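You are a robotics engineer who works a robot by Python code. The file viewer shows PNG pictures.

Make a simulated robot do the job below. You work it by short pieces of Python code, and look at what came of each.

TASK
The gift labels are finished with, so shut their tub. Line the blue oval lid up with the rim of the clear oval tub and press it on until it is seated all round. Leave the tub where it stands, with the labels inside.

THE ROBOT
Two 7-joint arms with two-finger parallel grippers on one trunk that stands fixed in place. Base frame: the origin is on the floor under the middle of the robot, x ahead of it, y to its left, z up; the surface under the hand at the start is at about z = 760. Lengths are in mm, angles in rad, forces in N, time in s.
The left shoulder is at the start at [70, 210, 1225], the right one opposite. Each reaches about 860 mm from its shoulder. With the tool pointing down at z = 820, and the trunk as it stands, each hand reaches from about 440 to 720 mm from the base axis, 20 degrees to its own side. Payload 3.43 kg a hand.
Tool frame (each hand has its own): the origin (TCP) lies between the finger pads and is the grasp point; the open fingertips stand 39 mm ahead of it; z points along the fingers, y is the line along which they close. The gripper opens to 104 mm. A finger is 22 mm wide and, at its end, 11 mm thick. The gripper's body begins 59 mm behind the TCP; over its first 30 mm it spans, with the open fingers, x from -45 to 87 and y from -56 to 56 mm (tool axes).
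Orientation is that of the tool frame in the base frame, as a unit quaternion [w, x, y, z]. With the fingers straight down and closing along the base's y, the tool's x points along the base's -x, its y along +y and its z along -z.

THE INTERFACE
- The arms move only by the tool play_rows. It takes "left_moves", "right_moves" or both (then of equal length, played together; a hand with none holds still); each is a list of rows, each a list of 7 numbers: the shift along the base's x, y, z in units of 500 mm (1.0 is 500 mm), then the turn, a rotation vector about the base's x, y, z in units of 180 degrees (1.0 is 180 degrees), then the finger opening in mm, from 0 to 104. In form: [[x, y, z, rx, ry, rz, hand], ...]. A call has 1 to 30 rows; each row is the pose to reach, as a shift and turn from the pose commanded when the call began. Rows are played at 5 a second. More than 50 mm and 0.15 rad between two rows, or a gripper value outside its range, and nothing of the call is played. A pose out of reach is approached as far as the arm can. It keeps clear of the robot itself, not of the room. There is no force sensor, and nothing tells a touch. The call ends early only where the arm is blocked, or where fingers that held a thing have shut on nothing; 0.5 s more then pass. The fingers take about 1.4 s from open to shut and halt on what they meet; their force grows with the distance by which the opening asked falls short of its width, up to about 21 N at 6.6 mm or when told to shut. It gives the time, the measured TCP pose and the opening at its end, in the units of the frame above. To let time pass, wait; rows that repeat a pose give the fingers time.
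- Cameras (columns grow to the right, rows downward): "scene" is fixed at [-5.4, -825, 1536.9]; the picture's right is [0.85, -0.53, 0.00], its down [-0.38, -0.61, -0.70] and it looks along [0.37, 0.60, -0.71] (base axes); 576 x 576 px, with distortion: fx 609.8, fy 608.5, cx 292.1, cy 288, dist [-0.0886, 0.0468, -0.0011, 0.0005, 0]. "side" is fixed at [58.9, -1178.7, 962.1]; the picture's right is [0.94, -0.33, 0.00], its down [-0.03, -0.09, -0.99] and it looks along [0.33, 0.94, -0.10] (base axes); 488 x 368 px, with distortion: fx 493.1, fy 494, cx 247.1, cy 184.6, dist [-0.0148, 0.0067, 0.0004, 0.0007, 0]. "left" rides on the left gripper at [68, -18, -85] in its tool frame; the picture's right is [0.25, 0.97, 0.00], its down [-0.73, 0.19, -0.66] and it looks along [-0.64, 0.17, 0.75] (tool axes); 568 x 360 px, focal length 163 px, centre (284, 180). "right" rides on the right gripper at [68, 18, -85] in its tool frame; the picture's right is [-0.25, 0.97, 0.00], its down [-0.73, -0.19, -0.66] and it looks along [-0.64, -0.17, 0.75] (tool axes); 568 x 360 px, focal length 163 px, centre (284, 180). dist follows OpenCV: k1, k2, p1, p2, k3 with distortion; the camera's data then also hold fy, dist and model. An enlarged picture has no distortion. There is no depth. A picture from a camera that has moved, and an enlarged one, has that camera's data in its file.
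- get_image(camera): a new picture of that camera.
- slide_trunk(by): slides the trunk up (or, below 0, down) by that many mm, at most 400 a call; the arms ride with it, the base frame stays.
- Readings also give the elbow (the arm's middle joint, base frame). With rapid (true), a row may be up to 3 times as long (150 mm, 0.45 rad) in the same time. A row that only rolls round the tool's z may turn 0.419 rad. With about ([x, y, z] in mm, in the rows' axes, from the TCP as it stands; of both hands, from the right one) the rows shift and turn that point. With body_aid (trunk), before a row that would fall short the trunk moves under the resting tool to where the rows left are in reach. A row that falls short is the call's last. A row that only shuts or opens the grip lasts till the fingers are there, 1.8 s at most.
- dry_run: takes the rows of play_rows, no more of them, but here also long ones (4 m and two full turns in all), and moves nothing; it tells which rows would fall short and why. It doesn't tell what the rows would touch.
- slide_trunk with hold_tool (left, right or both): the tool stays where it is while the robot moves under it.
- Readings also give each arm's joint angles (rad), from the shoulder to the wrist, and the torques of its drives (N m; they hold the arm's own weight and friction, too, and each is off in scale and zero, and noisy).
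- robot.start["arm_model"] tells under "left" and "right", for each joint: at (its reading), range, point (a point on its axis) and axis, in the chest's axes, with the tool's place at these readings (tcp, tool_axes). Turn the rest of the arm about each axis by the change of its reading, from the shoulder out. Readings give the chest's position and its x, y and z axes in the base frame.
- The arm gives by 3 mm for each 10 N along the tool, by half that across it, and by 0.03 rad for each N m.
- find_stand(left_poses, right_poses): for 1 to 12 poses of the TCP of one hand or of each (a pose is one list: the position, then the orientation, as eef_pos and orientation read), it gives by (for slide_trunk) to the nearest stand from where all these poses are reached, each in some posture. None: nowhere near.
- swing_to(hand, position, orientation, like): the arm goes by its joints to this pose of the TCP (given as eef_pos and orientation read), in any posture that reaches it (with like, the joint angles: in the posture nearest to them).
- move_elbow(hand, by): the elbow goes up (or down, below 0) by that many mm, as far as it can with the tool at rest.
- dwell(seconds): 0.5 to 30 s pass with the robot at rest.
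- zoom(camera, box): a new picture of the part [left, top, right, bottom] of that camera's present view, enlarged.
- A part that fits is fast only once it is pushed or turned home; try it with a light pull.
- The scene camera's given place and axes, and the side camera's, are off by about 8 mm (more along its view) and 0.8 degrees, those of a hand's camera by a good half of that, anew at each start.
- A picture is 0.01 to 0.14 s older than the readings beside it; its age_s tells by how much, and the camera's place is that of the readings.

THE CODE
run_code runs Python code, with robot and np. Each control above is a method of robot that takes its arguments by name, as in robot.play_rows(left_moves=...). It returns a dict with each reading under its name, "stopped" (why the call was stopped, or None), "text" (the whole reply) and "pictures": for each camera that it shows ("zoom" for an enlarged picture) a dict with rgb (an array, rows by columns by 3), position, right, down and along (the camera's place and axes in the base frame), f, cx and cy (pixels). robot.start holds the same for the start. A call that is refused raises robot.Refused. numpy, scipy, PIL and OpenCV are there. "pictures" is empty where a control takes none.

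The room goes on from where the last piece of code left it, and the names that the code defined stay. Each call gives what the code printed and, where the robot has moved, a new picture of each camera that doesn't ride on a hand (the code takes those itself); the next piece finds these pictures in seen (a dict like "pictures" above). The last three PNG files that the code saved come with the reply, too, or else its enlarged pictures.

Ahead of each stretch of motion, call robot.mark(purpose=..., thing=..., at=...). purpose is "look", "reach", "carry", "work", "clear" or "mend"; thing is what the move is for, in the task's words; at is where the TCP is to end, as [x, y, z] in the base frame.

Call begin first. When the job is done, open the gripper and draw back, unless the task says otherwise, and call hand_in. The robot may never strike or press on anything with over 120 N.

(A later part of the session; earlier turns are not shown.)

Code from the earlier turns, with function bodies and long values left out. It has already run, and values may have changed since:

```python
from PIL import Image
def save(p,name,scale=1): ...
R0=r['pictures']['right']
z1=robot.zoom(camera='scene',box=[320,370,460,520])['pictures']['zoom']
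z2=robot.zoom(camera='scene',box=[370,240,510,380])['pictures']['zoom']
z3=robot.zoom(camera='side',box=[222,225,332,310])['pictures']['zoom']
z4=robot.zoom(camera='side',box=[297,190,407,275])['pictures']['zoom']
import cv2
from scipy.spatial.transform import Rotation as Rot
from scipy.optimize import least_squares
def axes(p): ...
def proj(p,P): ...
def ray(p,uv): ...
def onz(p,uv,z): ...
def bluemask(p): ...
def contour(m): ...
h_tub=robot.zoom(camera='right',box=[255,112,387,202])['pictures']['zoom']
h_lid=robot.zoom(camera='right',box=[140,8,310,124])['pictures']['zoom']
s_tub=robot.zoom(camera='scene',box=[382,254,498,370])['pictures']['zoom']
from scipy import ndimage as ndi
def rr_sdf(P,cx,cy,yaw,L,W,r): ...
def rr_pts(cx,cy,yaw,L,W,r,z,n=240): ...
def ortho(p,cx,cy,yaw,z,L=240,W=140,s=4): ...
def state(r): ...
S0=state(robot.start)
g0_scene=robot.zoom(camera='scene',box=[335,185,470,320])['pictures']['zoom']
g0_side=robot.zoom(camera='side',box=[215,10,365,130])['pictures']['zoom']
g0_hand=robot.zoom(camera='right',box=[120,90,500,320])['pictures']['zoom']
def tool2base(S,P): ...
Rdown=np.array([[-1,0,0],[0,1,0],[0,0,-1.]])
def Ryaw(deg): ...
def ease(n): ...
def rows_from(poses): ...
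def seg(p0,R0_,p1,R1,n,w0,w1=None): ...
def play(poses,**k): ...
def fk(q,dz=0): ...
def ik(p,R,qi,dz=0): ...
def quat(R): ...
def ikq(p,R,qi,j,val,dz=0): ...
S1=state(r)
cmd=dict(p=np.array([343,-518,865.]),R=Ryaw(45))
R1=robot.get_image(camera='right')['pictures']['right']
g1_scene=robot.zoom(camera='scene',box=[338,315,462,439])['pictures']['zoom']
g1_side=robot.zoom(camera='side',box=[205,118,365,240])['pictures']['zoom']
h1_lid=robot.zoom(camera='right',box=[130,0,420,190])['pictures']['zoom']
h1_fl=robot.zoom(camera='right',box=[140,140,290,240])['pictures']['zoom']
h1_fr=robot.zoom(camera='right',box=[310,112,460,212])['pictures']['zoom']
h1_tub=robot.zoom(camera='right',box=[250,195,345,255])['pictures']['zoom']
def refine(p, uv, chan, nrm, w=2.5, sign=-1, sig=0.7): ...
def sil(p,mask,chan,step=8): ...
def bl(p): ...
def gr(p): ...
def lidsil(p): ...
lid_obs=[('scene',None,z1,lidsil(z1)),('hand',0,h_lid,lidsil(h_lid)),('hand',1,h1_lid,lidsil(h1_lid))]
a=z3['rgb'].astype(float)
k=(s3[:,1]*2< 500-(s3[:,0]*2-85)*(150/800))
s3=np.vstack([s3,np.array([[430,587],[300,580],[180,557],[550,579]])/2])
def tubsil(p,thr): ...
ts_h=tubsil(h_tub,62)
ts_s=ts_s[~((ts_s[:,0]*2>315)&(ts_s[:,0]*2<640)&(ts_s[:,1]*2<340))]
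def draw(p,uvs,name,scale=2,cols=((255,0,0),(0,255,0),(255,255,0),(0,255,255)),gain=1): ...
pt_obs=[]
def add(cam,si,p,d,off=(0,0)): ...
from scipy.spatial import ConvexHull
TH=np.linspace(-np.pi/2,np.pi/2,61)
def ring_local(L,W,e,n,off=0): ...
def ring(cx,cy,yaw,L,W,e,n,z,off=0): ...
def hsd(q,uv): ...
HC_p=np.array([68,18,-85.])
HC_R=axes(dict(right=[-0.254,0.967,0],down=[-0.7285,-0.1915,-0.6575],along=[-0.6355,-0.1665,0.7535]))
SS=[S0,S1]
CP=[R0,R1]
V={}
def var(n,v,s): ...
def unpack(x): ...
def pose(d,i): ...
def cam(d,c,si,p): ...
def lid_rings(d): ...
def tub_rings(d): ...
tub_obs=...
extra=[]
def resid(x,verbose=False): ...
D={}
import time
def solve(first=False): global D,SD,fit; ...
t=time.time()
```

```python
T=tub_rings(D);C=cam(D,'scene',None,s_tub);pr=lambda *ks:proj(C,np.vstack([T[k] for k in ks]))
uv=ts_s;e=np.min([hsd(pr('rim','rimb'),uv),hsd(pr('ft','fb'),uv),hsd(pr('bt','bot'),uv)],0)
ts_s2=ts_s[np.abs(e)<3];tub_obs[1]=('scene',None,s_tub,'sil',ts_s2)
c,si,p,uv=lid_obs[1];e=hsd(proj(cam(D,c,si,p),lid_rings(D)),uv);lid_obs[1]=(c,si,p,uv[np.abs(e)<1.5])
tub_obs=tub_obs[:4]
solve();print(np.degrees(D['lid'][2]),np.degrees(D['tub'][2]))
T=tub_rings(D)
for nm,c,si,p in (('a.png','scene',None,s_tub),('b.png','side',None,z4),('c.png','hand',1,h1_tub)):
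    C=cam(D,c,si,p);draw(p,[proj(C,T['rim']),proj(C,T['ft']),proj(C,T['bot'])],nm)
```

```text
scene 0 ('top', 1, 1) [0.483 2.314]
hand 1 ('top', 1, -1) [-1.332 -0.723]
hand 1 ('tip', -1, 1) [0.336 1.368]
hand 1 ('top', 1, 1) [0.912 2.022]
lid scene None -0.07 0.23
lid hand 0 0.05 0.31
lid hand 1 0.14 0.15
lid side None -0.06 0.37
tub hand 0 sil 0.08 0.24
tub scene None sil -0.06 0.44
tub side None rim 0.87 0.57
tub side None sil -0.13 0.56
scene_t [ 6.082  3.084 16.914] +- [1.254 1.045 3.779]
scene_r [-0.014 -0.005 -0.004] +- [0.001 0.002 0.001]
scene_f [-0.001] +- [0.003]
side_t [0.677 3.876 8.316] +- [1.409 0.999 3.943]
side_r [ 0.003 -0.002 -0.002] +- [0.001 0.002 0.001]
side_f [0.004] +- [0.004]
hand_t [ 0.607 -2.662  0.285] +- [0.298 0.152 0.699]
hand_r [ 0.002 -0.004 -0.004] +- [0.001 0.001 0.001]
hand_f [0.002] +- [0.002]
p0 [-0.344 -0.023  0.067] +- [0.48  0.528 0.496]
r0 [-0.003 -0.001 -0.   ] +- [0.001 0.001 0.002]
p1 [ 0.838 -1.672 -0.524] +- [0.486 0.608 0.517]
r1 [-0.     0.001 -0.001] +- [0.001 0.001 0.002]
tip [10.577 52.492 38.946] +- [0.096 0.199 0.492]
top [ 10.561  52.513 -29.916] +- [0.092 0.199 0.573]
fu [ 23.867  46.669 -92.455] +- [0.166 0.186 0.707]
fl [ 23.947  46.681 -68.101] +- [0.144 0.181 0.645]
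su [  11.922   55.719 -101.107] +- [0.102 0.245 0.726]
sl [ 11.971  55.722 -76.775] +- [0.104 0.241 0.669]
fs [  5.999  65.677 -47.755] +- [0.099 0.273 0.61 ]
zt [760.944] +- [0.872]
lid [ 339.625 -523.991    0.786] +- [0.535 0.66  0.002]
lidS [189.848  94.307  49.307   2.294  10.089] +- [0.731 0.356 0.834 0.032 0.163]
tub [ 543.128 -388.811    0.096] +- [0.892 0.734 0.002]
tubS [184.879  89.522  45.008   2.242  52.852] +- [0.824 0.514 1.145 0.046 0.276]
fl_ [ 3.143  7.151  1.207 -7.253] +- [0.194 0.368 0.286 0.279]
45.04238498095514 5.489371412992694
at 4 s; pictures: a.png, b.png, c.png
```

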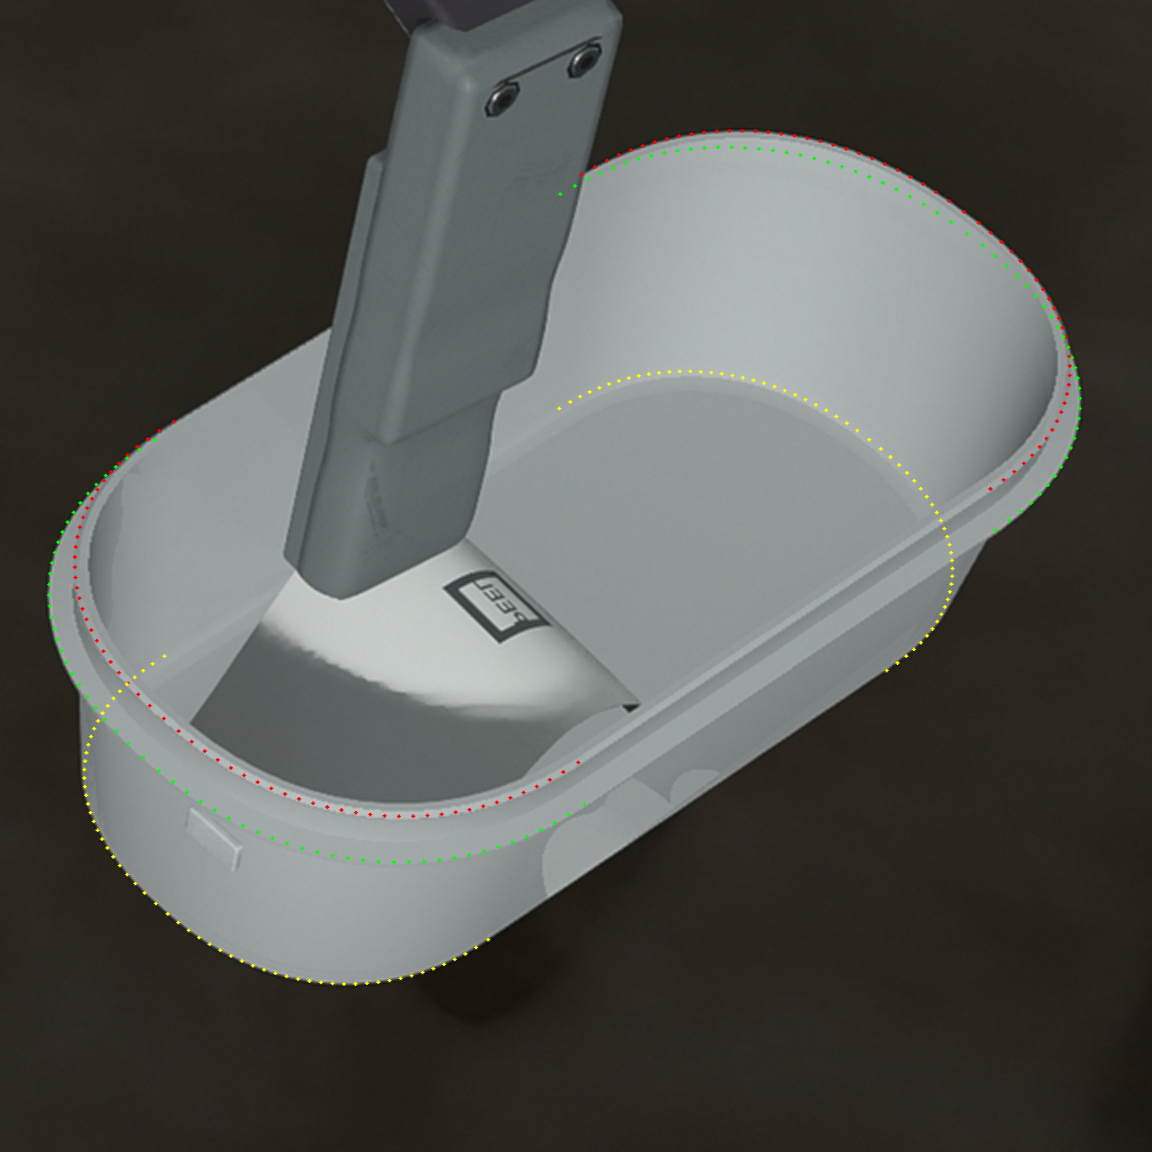

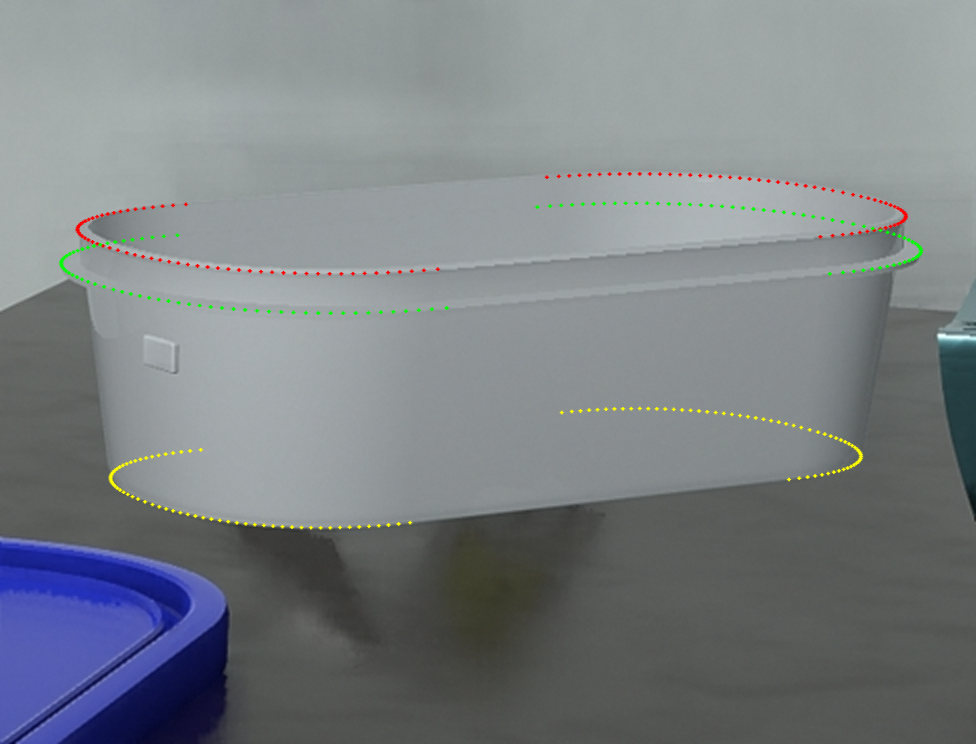

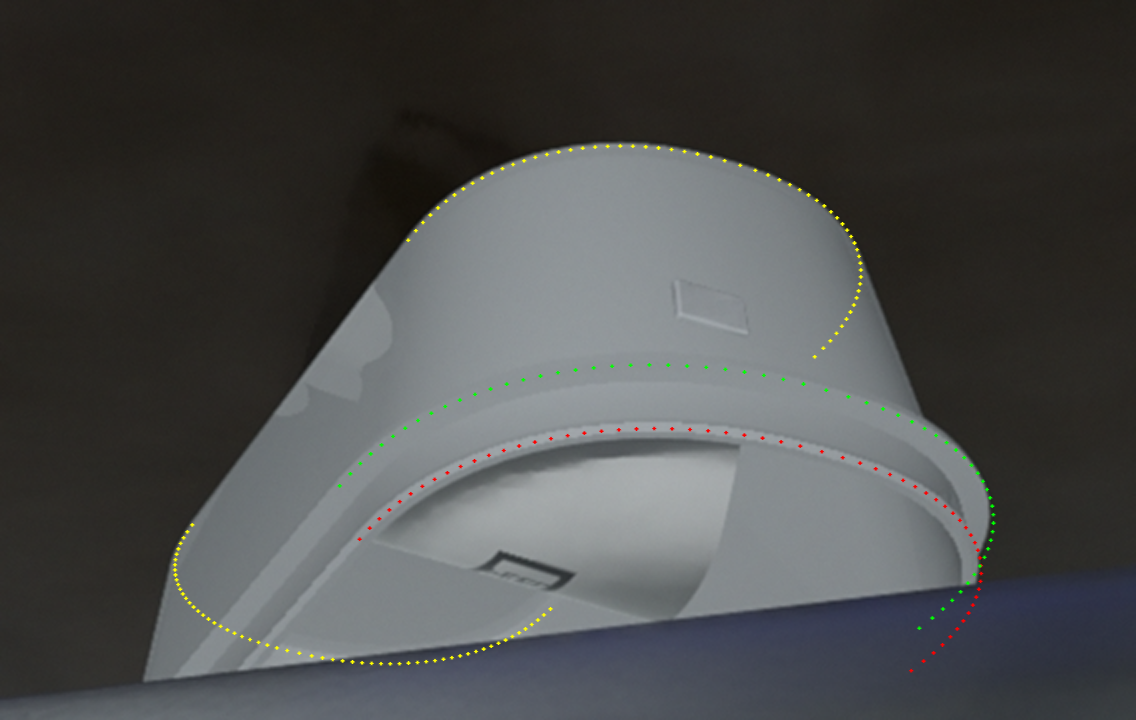

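```python
def tri(obs):
    A=np.zeros((3,3));b=np.zeros(3)
    for C,uv in obs:
        d=ray(C,uv)[0];M=np.eye(3)-np.outer(d,d);A+=M;b+=M@C['position']
    return np.linalg.solve(A,b)
print('label',tri([(cam(D,'scene',None,s_tub),[497/2,605/2]),(cam(D,'hand',0,h_tub),[525/2,349/2]),(cam(D,'hand',1,h1_tub),[525/2,573/2])]))
A1=pose(D,1);print(A1['p'],Rot.from_matrix(A1['R']@Ryaw(45).T).as_rotvec())
G=np.array([339.4,-523.2,802.3])
p0=cmd['p'].copy();poses=[]
n=7
for i,s in enumerate(ease(n)):
    sx=min(1,s/0.55)
    poses.append((np.r_[p0[:2]+(G[:2]-p0[:2])*sx,p0[2]+(G[2]-p0[2])*s],Ryaw(45),104))
print(robot.dry_run(right_moves=rows_from(poses+[([345,-518,870],Ryaw(45),104),([440,-455,885],Ryaw(25),104),([543,-389,870],Ryaw(5.5),104),([543,-389,835],Ryaw(5.5),104),([600,-383,845],Ryaw(5.5),0),([625,-381,845],Ryaw(5.5),0),([460,-397,845],Ryaw(5.5),0)]))['text'])
robot.mark(purpose='reach',thing='blue oval lid',at=[float(v) for v in G])
r=play(poses);S2=state(r)
R2=robot.get_image(camera='right')['pictures']['right'];save(R2,'a.png',2)
g2_side=robot.zoom(camera='side',box=[205,180,365,302])['pictures']['zoom'];save(g2_side,'b.png',2)
g2_scene=robot.zoom(camera='scene',box=[320,345,460,485])['pictures']['zoom'];save(g2_scene,'c.png',2)
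```

```text
label [ 521.452 -397.402  798.212]
[ 343.338 -519.172  864.776] [0.003 0.003 0.002]
every row is in reach
None 6.2 [339.2, -523.7, 801.6] [0.0, -0.384, 0.923, 0.002] 104.0 [0.935, 1.417, -1.405, 1.66, -1.119, -0.127, 0.99] [9.83, 10.23, 6.71, 0.66, 0.01, 0.26, -0.08] [0.6, -0.9, 1225.2]
at 6 s; pictures: scene, side, a.png, b.png, c.png
```

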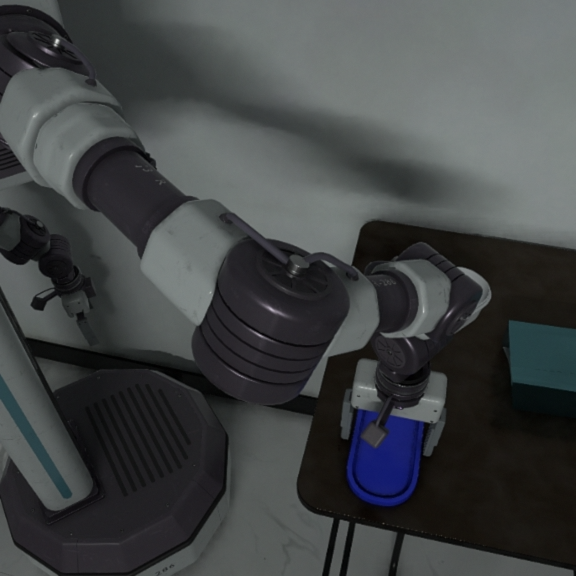

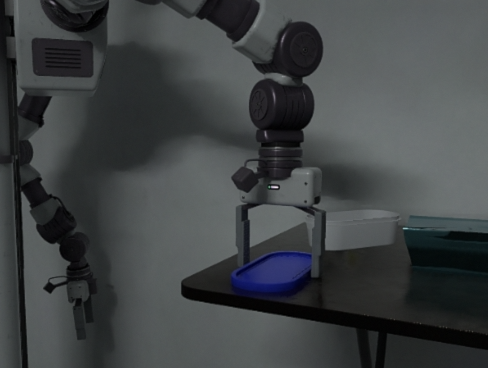

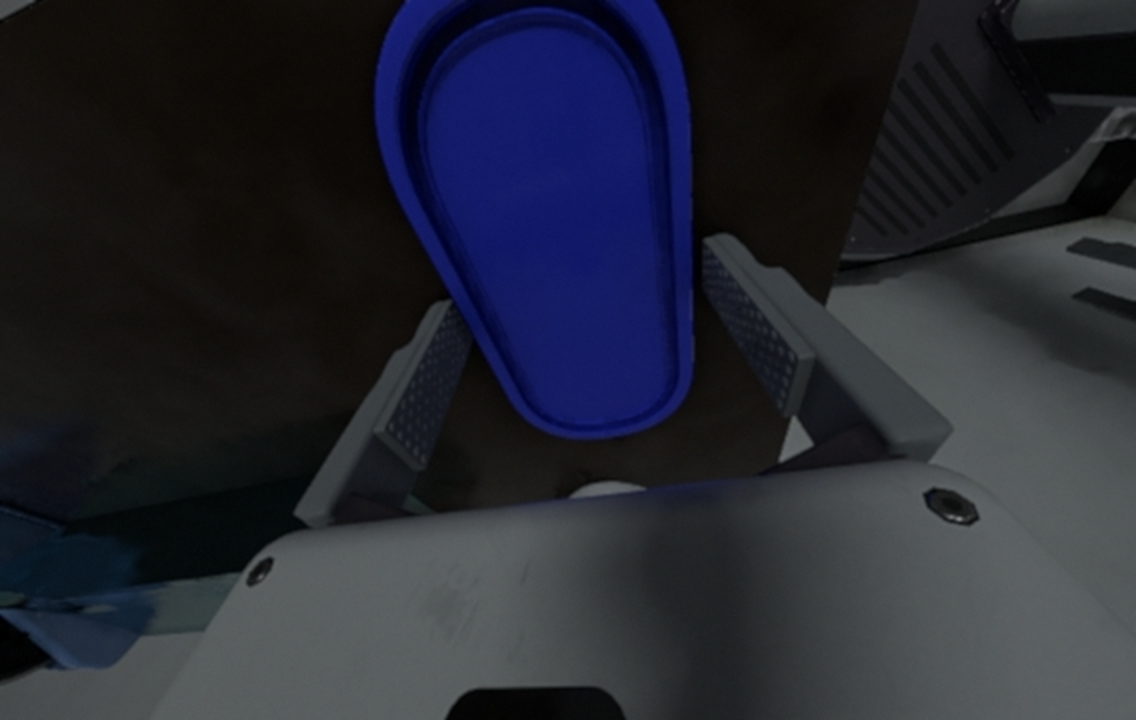

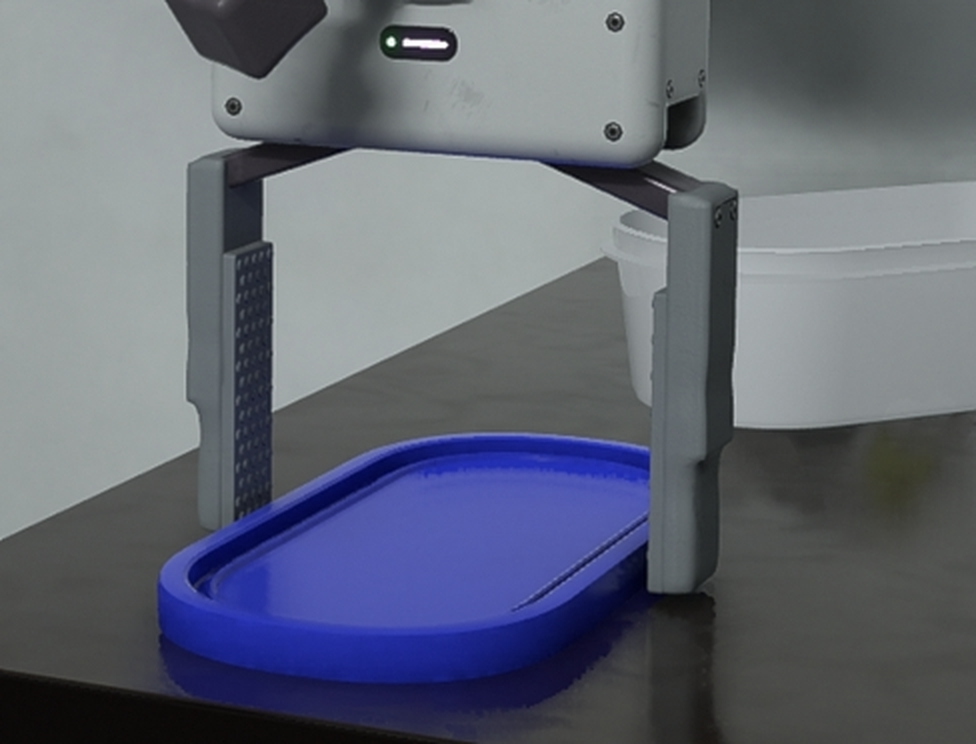

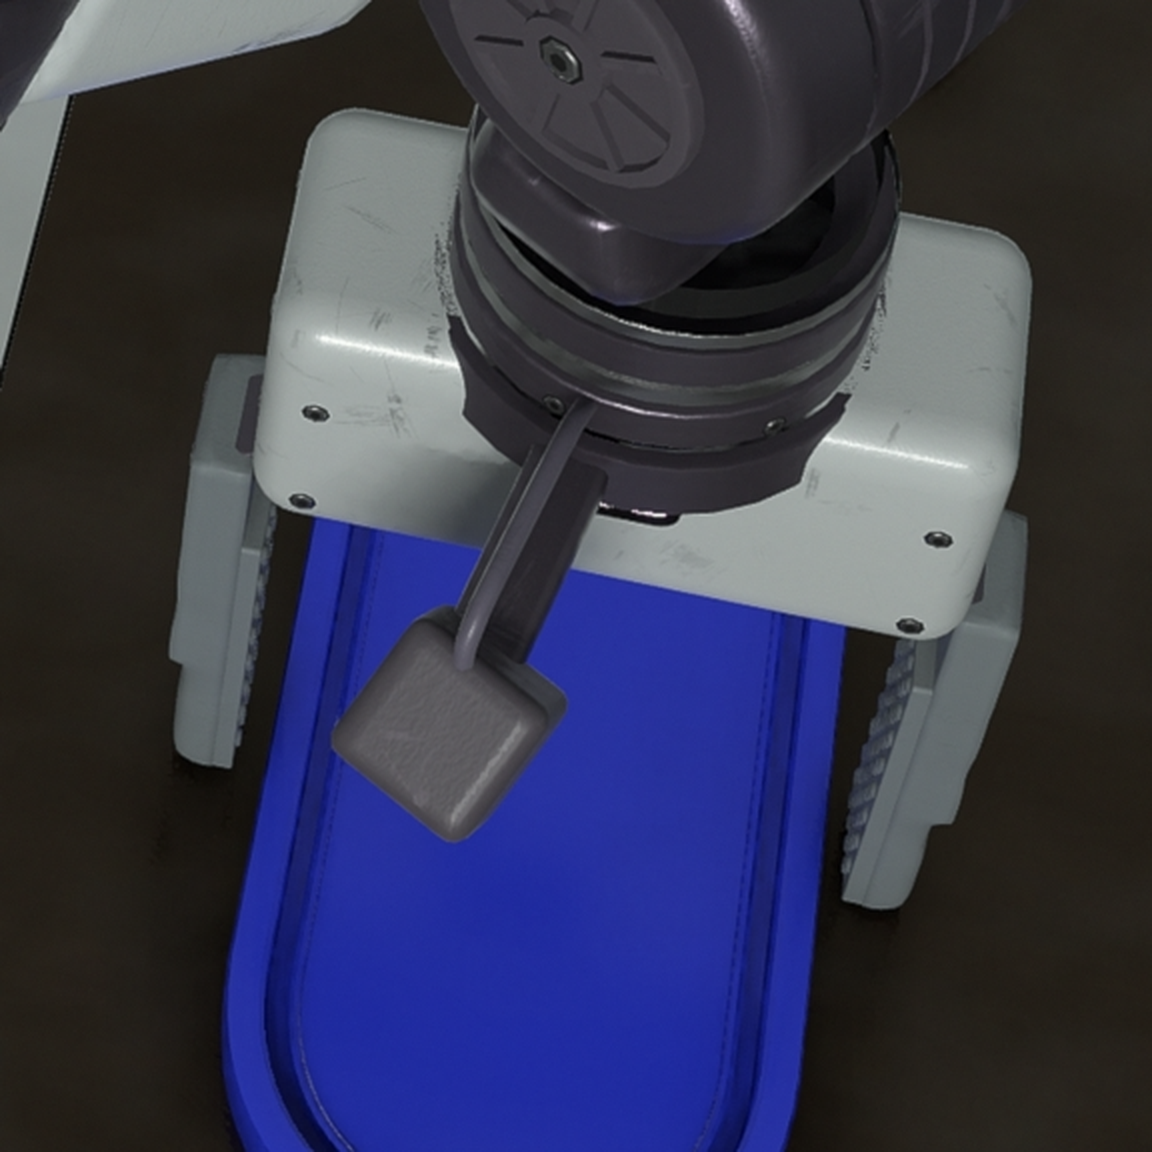

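```python
h2_lid=robot.zoom(camera='right',box=[100,0,460,228])['pictures']['zoom']
SS.append(S2);CP.append(R2);var('p2',[0,0,0],0.7);var('r2',[0,0,0],0.003)
add('scene',2,g2_scene,{('fu',1,1):(315,413),('fl',1,1):(302,501),('fu',1,-1):(938,539),('fl',1,-1):(909,626),('tip',1,1):(232,768),('tip',1,-1):(842,901)})
add('side',2,g2_side,{('fl',1,1):(233,106),('fu',1,-1):(615,22),('fl',1,-1):(613,131),('sl',1,-1):(670,89),('sl',-1,-1):(702,78),('fs',1,-1):(718,215),('fs',-1,-1):(734,210),('tip',1,-1):(648,592)})
uv=lidsil(h2_lid)
u0=(uv-[h2_lid['cx'],h2_lid['cy']])/h2_lid['f']*162.7+[284,180]
uv=uv[~((u0[:,0]<250)&(u0[:,1]>140)&(u0[:,1]<180))]
lid_obs.append(('hand',2,h2_lid,uv))
solve()
r=play([(G,Ryaw(45),82)]);S3=state(r)
h3_lid=robot.zoom(camera='right',box=[100,0,460,228])['pictures']['zoom'];save(h3_lid,'a.png',2)
g3_side=robot.zoom(camera='side',box=[205,180,365,302])['pictures']['zoom'];save(g3_side,'b.png',2)
```

```text
scene 0 ('top', 1, 1) [0.468 2.247]
hand 1 ('top', 1, -1) [-1.279 -0.775]
hand 1 ('tip', -1, 1) [0.278 1.433]
hand 1 ('top', 1, 1) [0.901 2.083]
lid scene None -0.07 0.25
lid hand 0 0.03 0.31
lid hand 1 0.15 0.14
lid side None -0.06 0.37
lid hand 2 0.01 0.19
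tub hand 0 sil 0.09 0.24
tub scene None sil -0.06 0.45
tub side None rim 0.87 0.56
tub side None sil -0.15 0.56
scene_t [ 6.387  3.41  15.127] +- [1.113 1.007 3.321]
scene_r [-0.014 -0.005 -0.005] +- [0.001 0.001 0.001]
scene_f [-0.001] +- [0.003]
side_t [1.109 4.083 6.465] +- [1.203 0.92  3.435]
side_r [ 0.003 -0.003 -0.002] +- [0.001 0.002 0.001]
side_f [0.004] +- [0.004]
hand_t [ 0.756 -2.664 -0.019] +- [0.254 0.138 0.64 ]
hand_r [ 0.002 -0.004 -0.004] +- [0.001 0.001 0.001]
hand_f [0.002] +- [0.002]
p0 [-0.194 -0.185  0.084] +- [0.407 0.443 0.494]
r0 [-0.003 -0.001 -0.   ] +- [0.001 0.001 0.001]
p1 [ 0.939 -2.036 -0.832] +- [0.386 0.429 0.368]
r1 [ 0.     0.001 -0.001] +- [0.001 0.001 0.001]
tip [10.601 52.594 38.947] +- [0.093 0.166 0.492]
top [ 10.582  52.617 -30.082] +- [0.09  0.167 0.551]
fu [ 23.873  46.786 -92.722] +- [0.151 0.147 0.643]
fl [ 23.971  46.782 -68.354] +- [0.132 0.144 0.599]
su [  11.945   55.88  -101.425] +- [0.1   0.208 0.657]
sl [ 11.995  55.895 -77.033] +- [0.099 0.195 0.615]
fs [  6.007  65.871 -47.981] +- [0.097 0.219 0.576]
zt [760.45] +- [0.698]
lid [ 339.764 -524.311    0.787] +- [0.423 0.468 0.002]
lidS [190.256  94.525  49.229   2.285  10.143] +- [0.599 0.287 0.734 0.029 0.158]
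tub [ 543.657 -388.716    0.096] +- [0.745 0.623 0.002]
tubS [185.308  89.724  45.098   2.242  52.992] +- [0.714 0.474 1.14  0.046 0.25 ]
fl_ [ 3.147  7.173  1.206 -7.292] +- [0.194 0.368 0.286 0.277]
p2 [ 0.28  -0.171  0.283] +- [0.399 0.444 0.445]
r2 [-0.001  0.002 -0.   ] +- [0.001 0.001 0.002]
None 6.9 [339.3, -523.6, 801.6] [0.002, -0.384, 0.923, -0.001] 95.9 [0.934, 1.421, -1.405, 1.667, -1.11, -0.133, 0.991] [9.51, 10.64, 6.14, 0.57, 0.09, 0.19, -0.07] [-0.4, -1.9, 1224.8]
at 7 s; pictures: scene, side, a.png, b.png
```

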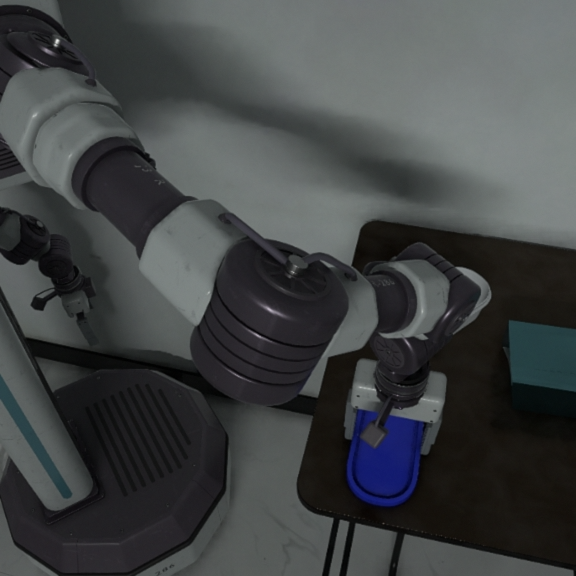

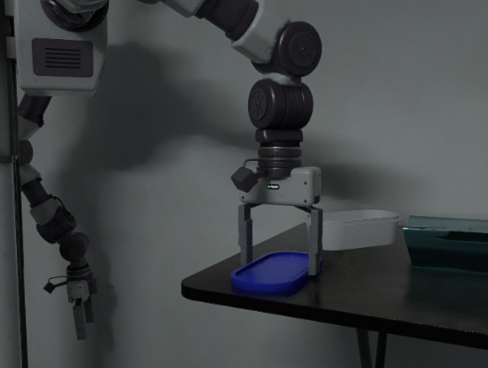

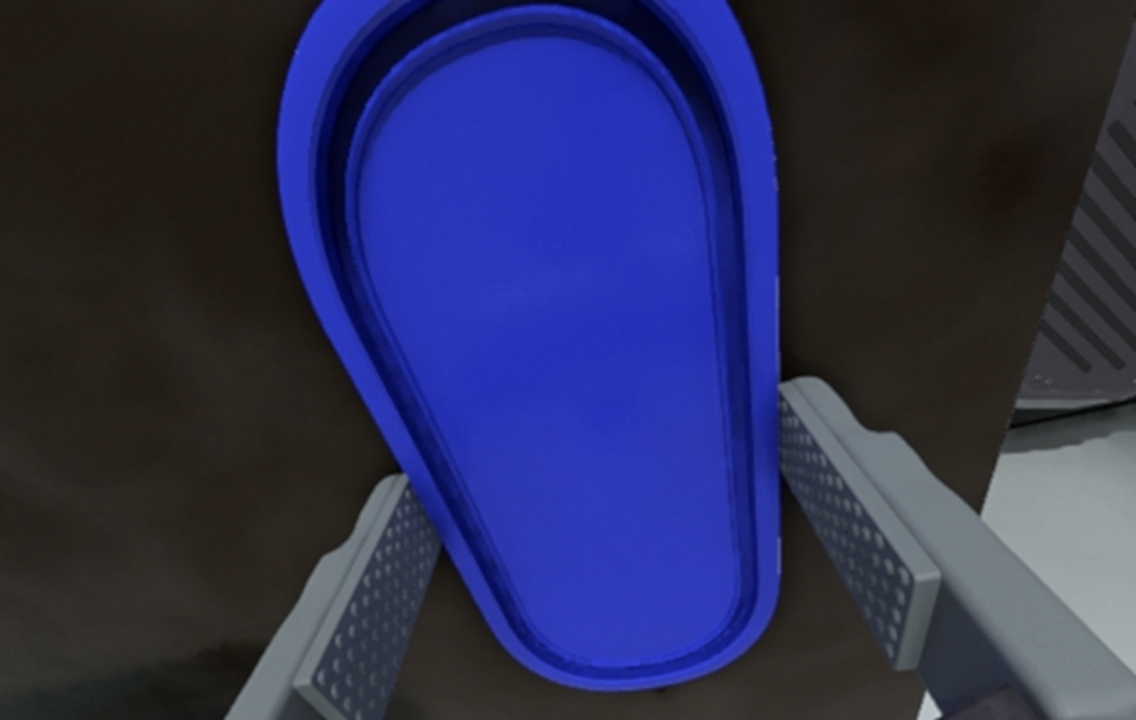

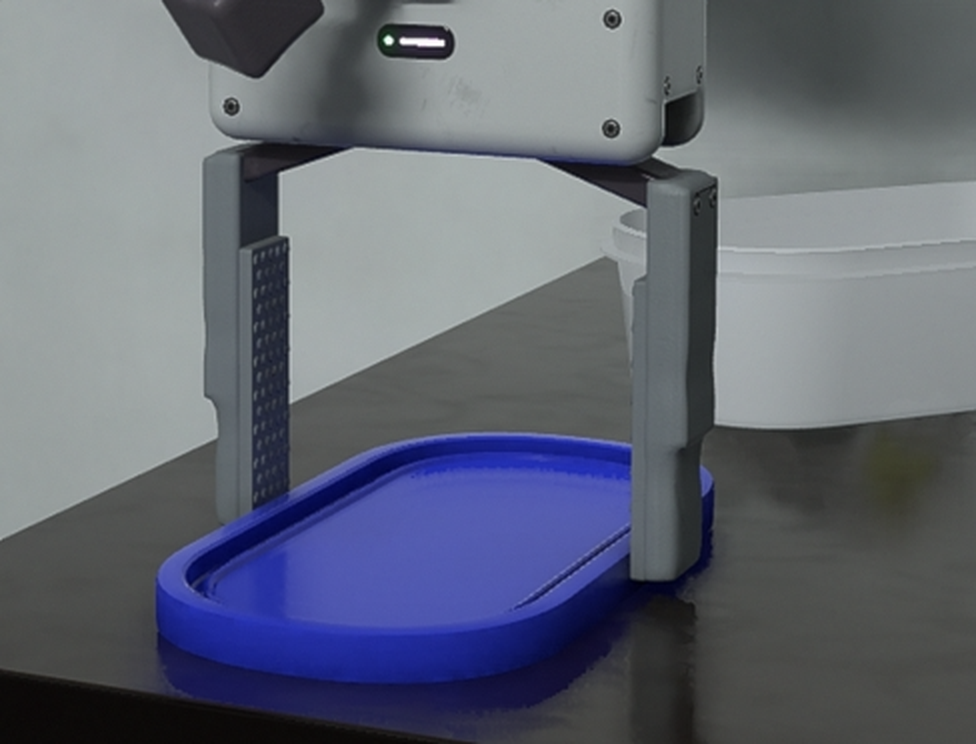

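```python
Pb=tri([(cam(D,'side',None,z4),[940/2,330/2]),(cam(D,'hand',0,h_tub),[280/2,537/2])]);print('bag',Pb)
Pb2=tri([(cam(D,'scene',None,z2),[570,329]),(cam(D,'hand',0,h_tub),[288/2,659/2])]);print('bag top',Pb2)
assert Pb[1]<-465 and Pb2[1]<-465
tubyaw=np.degrees(D['tub'][2])
H=np.array([543.4,-388.3,864.0])
def bez(P,t):
    P=[np.array(p,float) for p in P]
    while len(P)>1:P=[a+(b-a)*t for a,b in zip(P[:-1],P[1:])]
    return P[0]
ctrl=[G,G+[0,0,70],G+[0,0,120],H+[-40,-25,45],H+[0,0,30],H]
n=17;poses=[]
for s in ease(n):
    p=bez(ctrl,s);fr=np.linalg.norm(p[:2]-G[:2])/np.linalg.norm(H[:2]-G[:2])
    poses.append((p,Ryaw(45+(tubyaw-45)*fr),82))
for p,R,w in poses:print(p.round(0),end=' ')
print(max(np.linalg.norm(a[0]-b[0]) for a,b in zip(poses[:-1],poses[1:])))
dr=robot.dry_run(right_moves=rows_from(poses))['text'];print(dr)
assert 'every row' in dr
robot.mark(purpose='carry',thing='blue oval lid',at=[543.4,-388.3,850])
r=play(poses);S4=state(r)
R4=robot.get_image(camera='right')['pictures']['right']
h4=robot.zoom(camera='right',box=[100,0,460,228])['pictures']['zoom'];save(h4,'a.png',2)
g4_side=robot.zoom(camera='side',box=[272,132,432,254])['pictures']['zoom'];save(g4_side,'b.png',2)
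g4_scene=robot.zoom(camera='scene',box=[365,205,520,360])['pictures']['zoom'];save(g4_scene,'c.png',2)
```

```text
bag [ 578.014 -481.951  799.96 ]
bag top [ 596.439 -482.589  824.872]
[ 339. -523.  806.] [ 339. -523.  815.] [ 340. -523.  830.] [ 343. -521.  846.] [ 350. -516.  864.] [ 364. -507.  879.] [ 386. -492.  891.] [ 413. -474.  898.] [ 445. -453.  901.] [ 476. -433.  900.] [ 502. -415.  896.] [ 522. -402.  889.] [ 534. -394.  882.] [ 540. -390.  875.] [ 543. -389.  870.] [ 543. -388.  865.] [ 543. -388.  864.] 37.75224537212304
every row is in reach
None 10.6 [543.4, -387.8, 864.9] [0.0, -0.051, 0.999, -0.002] 95.9 [1.56, 0.808, -1.923, 1.285, -1.222, 0.087, 1.963] [19.99, -0.39, 6.07, -0.71, 0.23, 0.1, -0.02] [3.2, -0.7, 1226.9]
at 11 s; pictures: scene, side, a.png, b.png, c.png
```

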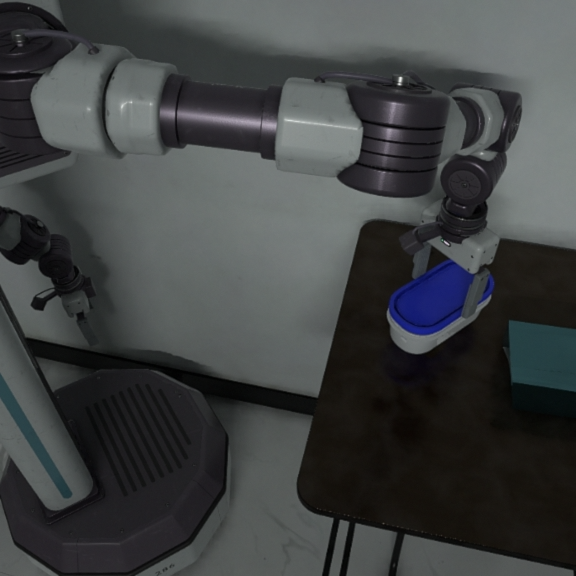

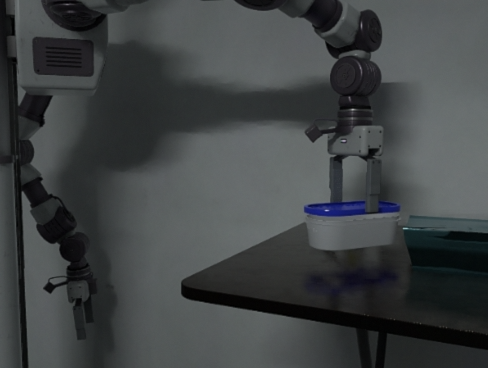

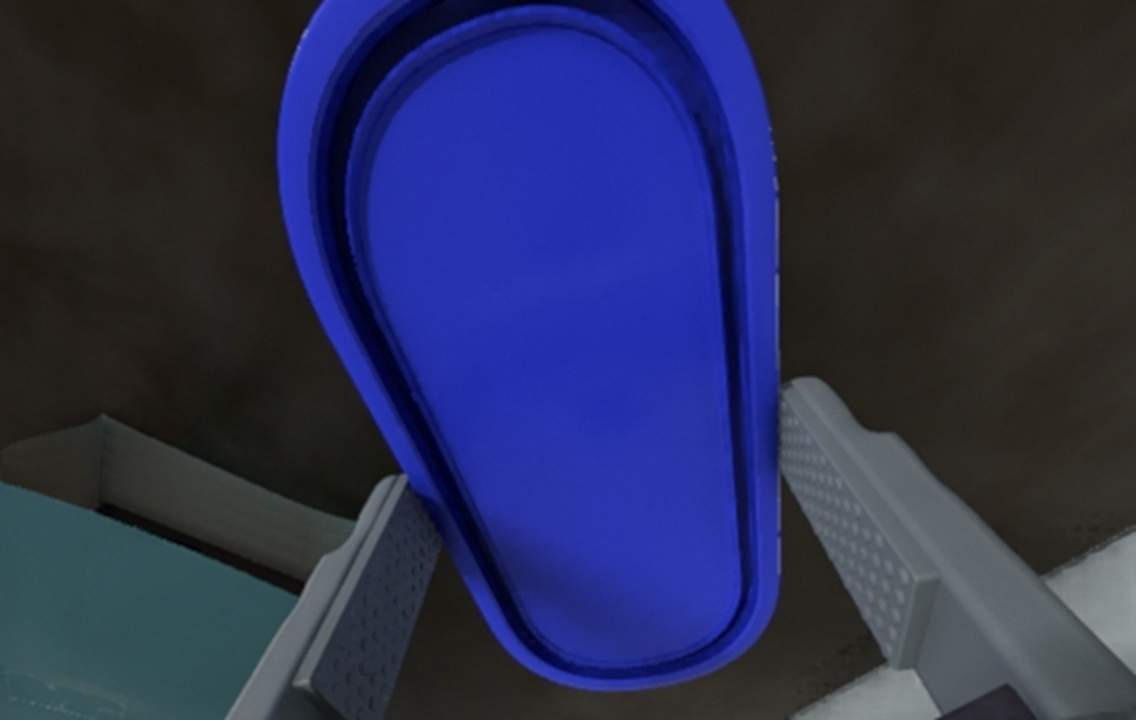

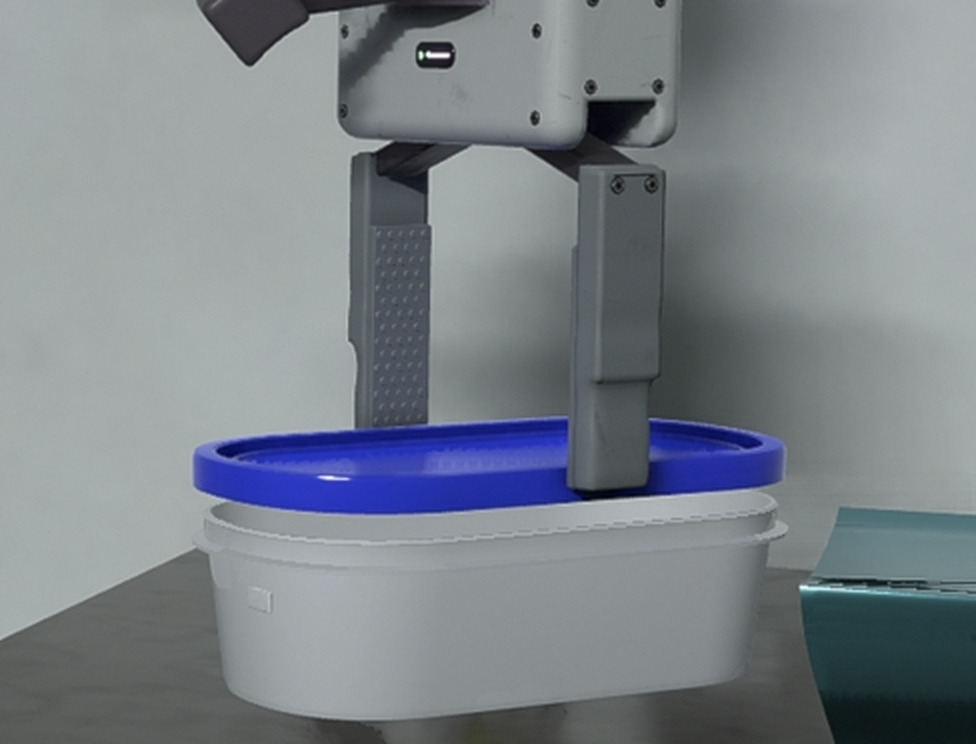

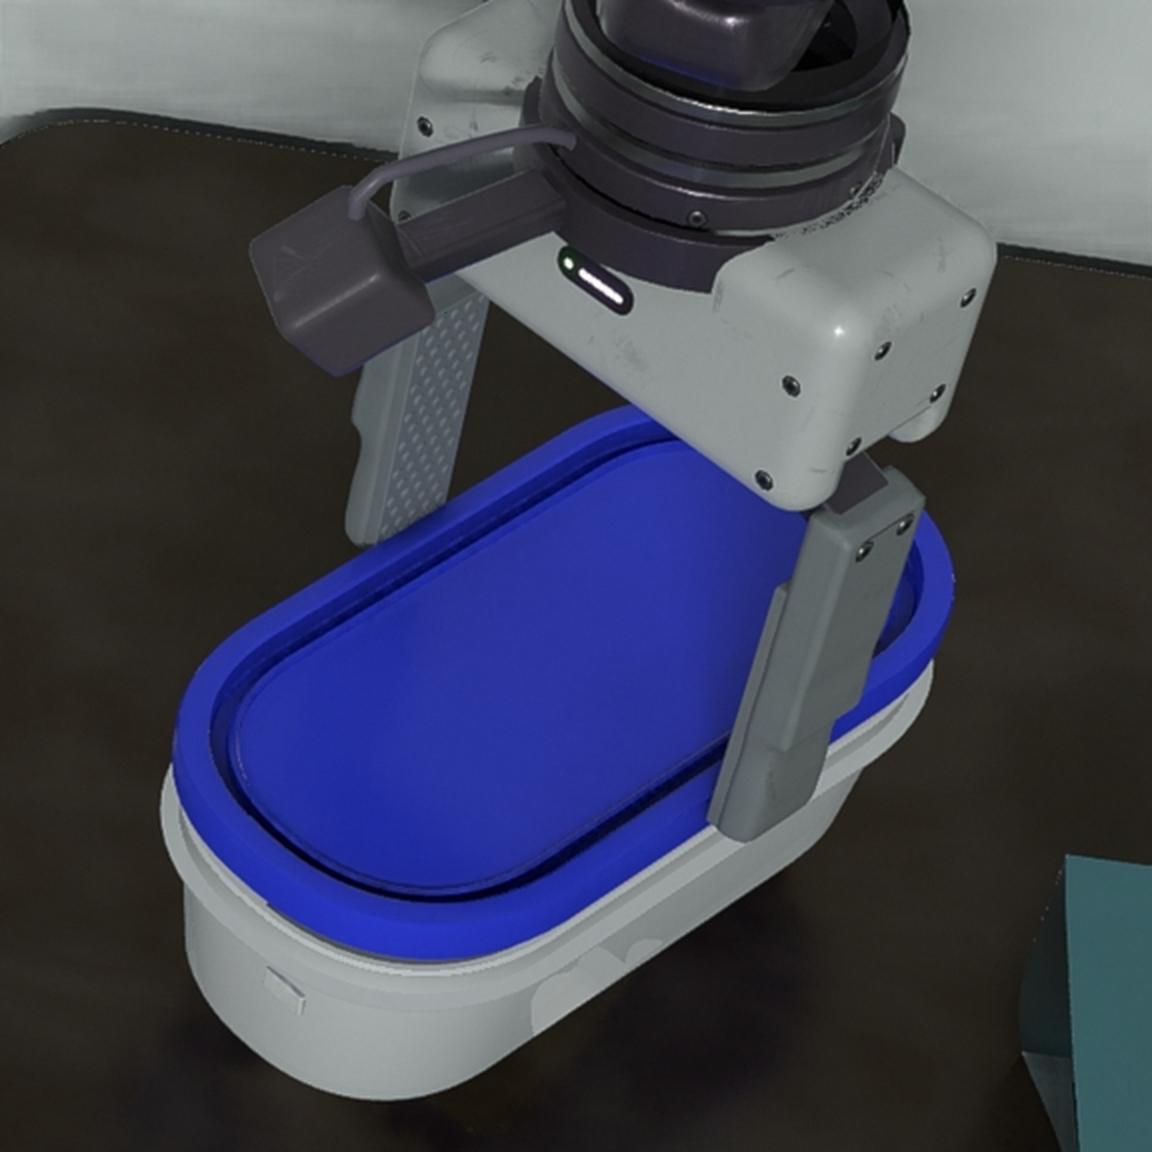

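```python
def lid6(d,x):
    L,W,e,n,h=d['lidS']
    P=np.vstack([ring(0,0,0,L,W,e,n,0),ring(0,0,0,L,W,e,n,h-0.7),ring(0,0,0,L,W,e,n,h,-0.7)])
    return P@Rot.from_euler('xyz',x[3:6],degrees=True).as_matrix().T+x[:3]
def lidsil2(p,step=6):
    a=p['rgb'].astype(float);ch=a[...,2]-0.5*(a[...,0]+a[...,1])
    m=(ch>35).astype(np.uint8);m=cv2.morphologyEx(m,cv2.MORPH_CLOSE,np.ones((3,3),np.uint8))
    n,lab,st,_=cv2.connectedComponentsWithStats(m)
    return np.vstack([sil(p,(lab==i).astype(np.uint8),ch,step) for i in range(1,n) if st[i,4]>500])
def fitlid(obs,x0,show=True):
    x=np.array(x0,float)
    for thr in (12,4,1.5):
        ob=[(C,uv[np.abs(hsd(proj(C,lid6(D,x)),uv))<thr]) for C,uv in obs]
        f=least_squares(lambda x:np.concatenate([hsd(proj(C,lid6(D,x)),uv) for C,uv in ob]),x,loss='soft_l1',f_scale=0.5);x=f.x
    sd=np.sqrt(np.diag(np.linalg.inv(f.jac.T@f.jac)))*np.std(f.fun)
    ty=D['tub'][2];dd=x[:2]-D['tub'][:2]
    if show:print('lid',x.round(2),'+-',sd.round(2),'rms',np.std(f.fun).round(2),[len(u) for _,u in ob],'| along %.2f across %.2f  bottom above rim %.2f yaw %.2f'%(dd@[np.cos(ty),np.sin(ty)],dd@[-np.sin(ty),np.cos(ty)],x[2]-D['zt'][0]-D['tubS'][4],x[5]-np.degrees(ty)))
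    return x,ob
def look():
    a=robot.zoom(camera='scene',box=[382,254,498,370])['pictures']['zoom']
    b=robot.zoom(camera='side',box=[297,190,407,275])['pictures']['zoom']
    return a,b
a4,b4=look()
SS.append(S4);CP.append(R4);var('p3',[0,0,0],0.7);var('r3',[0,0,0],0.003)
add('scene',3,g4_scene,{('fu',1,1):(425,127),('fu',1,-1):(791,385),('fl',1,-1):(764,480),('su',1,-1):(883,350),('su',-1,-1):(968,297),('sl',1,-1):(853,445),('sl',-1,-1):(937,392)})
add('side',3,g4_side,{('fu',1,1):(345,31),('fl',1,1):(343,111),('fu',1,-1):(537,31),('fl',1,-1):(535,118),('sl',1,-1):(591,87),('sl',-1,-1):(659,86)})
solve()
obs=[(cam(D,'scene',None,a4),lidsil2(a4)),(cam(D,'side',None,b4),lidsil2(b4))]
x4,ob=fitlid(obs,[543.5,-388.5,823,0,0,5.5])
fitlid([(cam(D,'hand',3,h4),lidsil(h4))],x4)
fitlid(obs+[(cam(D,'hand',3,h4),lidsil(h4))],x4)
A=pose(D,3);print(A['p'],Rot.from_matrix(A['R']@Rdown.T).as_euler('xyz',degrees=True))
T=tub_rings(D)
for (C,uv),nm in zip(ob,('a.png','b.png')):draw(C,[uv,proj(C,lid6(D,x4)),proj(C,T['ft'])],nm)
```

```text
scene 0 ('top', 1, 1) [0.462 2.318]
hand 1 ('top', 1, -1) [-1.259 -0.761]
hand 1 ('tip', -1, 1) [0.284 1.453]
hand 1 ('top', 1, 1) [0.899 2.139]
lid scene None -0.07 0.25
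lid hand 0 0.03 0.31
lid hand 1 0.15 0.14
lid side None -0.06 0.37
lid hand 2 0.01 0.19
tub hand 0 sil 0.1 0.24
tub scene None sil -0.07 0.45
tub side None rim 0.88 0.57
tub side None sil -0.16 0.57
scene_t [ 6.303  3.531 15.565] +- [1.07  0.964 3.101]
scene_r [-0.014 -0.005 -0.004] +- [0.001 0.001 0.001]
scene_f [-0.002] +- [0.003]
side_t [0.704 4.122 6.915] +- [1.117 0.892 3.138]
side_r [ 0.003 -0.002 -0.002] +- [0.001 0.001 0.001]
side_f [0.003] +- [0.004]
hand_t [ 0.767 -2.658  0.029] +- [0.226 0.135 0.612]
hand_r [ 0.002 -0.004 -0.004] +- [0.001 0.001 0.001]
hand_f [0.002] +- [0.002]
p0 [-0.179 -0.268  0.154] +- [0.349 0.387 0.439]
r0 [-0.002 -0.001 -0.   ] +- [0.001 0.001 0.001]
p1 [ 0.944 -2.024 -0.763] +- [0.365 0.401 0.34 ]
r1 [ 0.     0.001 -0.001] +- [0.001 0.001 0.001]
tip [10.603 52.591 38.945] +- [0.091 0.141 0.492]
top [ 10.584  52.617 -30.062] +- [0.088 0.143 0.54 ]
fu [ 23.9    46.763 -92.688] +- [0.134 0.122 0.606]
fl [ 23.99   46.782 -68.321] +- [0.119 0.121 0.576]
su [  11.939   55.843 -101.41 ] +- [0.086 0.173 0.617]
sl [ 11.993  55.837 -77.037] +- [0.083 0.163 0.586]
fs [  6.007  65.838 -47.974] +- [0.097 0.188 0.56 ]
zt [760.527] +- [0.659]
lid [ 339.766 -524.286    0.786] +- [0.401 0.436 0.002]
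lidS [190.243  94.514  49.223   2.285  10.144] +- [0.497 0.235 0.728 0.029 0.156]
tub [ 543.731 -388.793    0.096] +- [0.541 0.52  0.002]
tubS [185.333  89.73   45.085   2.241  53.002] +- [0.613 0.444 1.136 0.046 0.234]
fl_ [ 3.147  7.175  1.206 -7.303] +- [0.194 0.368 0.286 0.277]
p2 [ 0.284 -0.149  0.358] +- [0.38  0.415 0.393]
r2 [-0.001  0.002 -0.001] +- [0.001 0.001 0.001]
p3 [ 0.384 -0.704 -1.016] +- [0.473 0.475 0.369]
r3 [-0.    -0.     0.002] +- [0.002 0.002 0.002]
lid [ 543.05 -389.01  822.13   -0.09    0.19    5.88] +- [0.02 0.01 0.01 0.01 0.01 0.01] rms 0.25 [156, 136] | along -0.70 across -0.15  bottom above rim 8.60 yaw 0.38
lid [ 543.32 -388.67  822.4    -0.22    0.21    5.91] +- [0.05 0.04 0.05 0.19 0.05 0.03] rms 0.24 [87] | along -0.40 across 0.16  bottom above rim 8.87 yaw 0.40
lid [ 543.14 -388.92  822.09   -0.07    0.16    5.83] +- [0.02 0.01 0.01 0.02 0.01 0.02] rms 0.35 [156, 136, 88] | along -0.60 across -0.07  bottom above rim 8.56 yaw 0.32
[ 543.784 -388.504  863.883] [-0.244  0.008  5.953]
at 11 s; pictures: a.png, b.png
```

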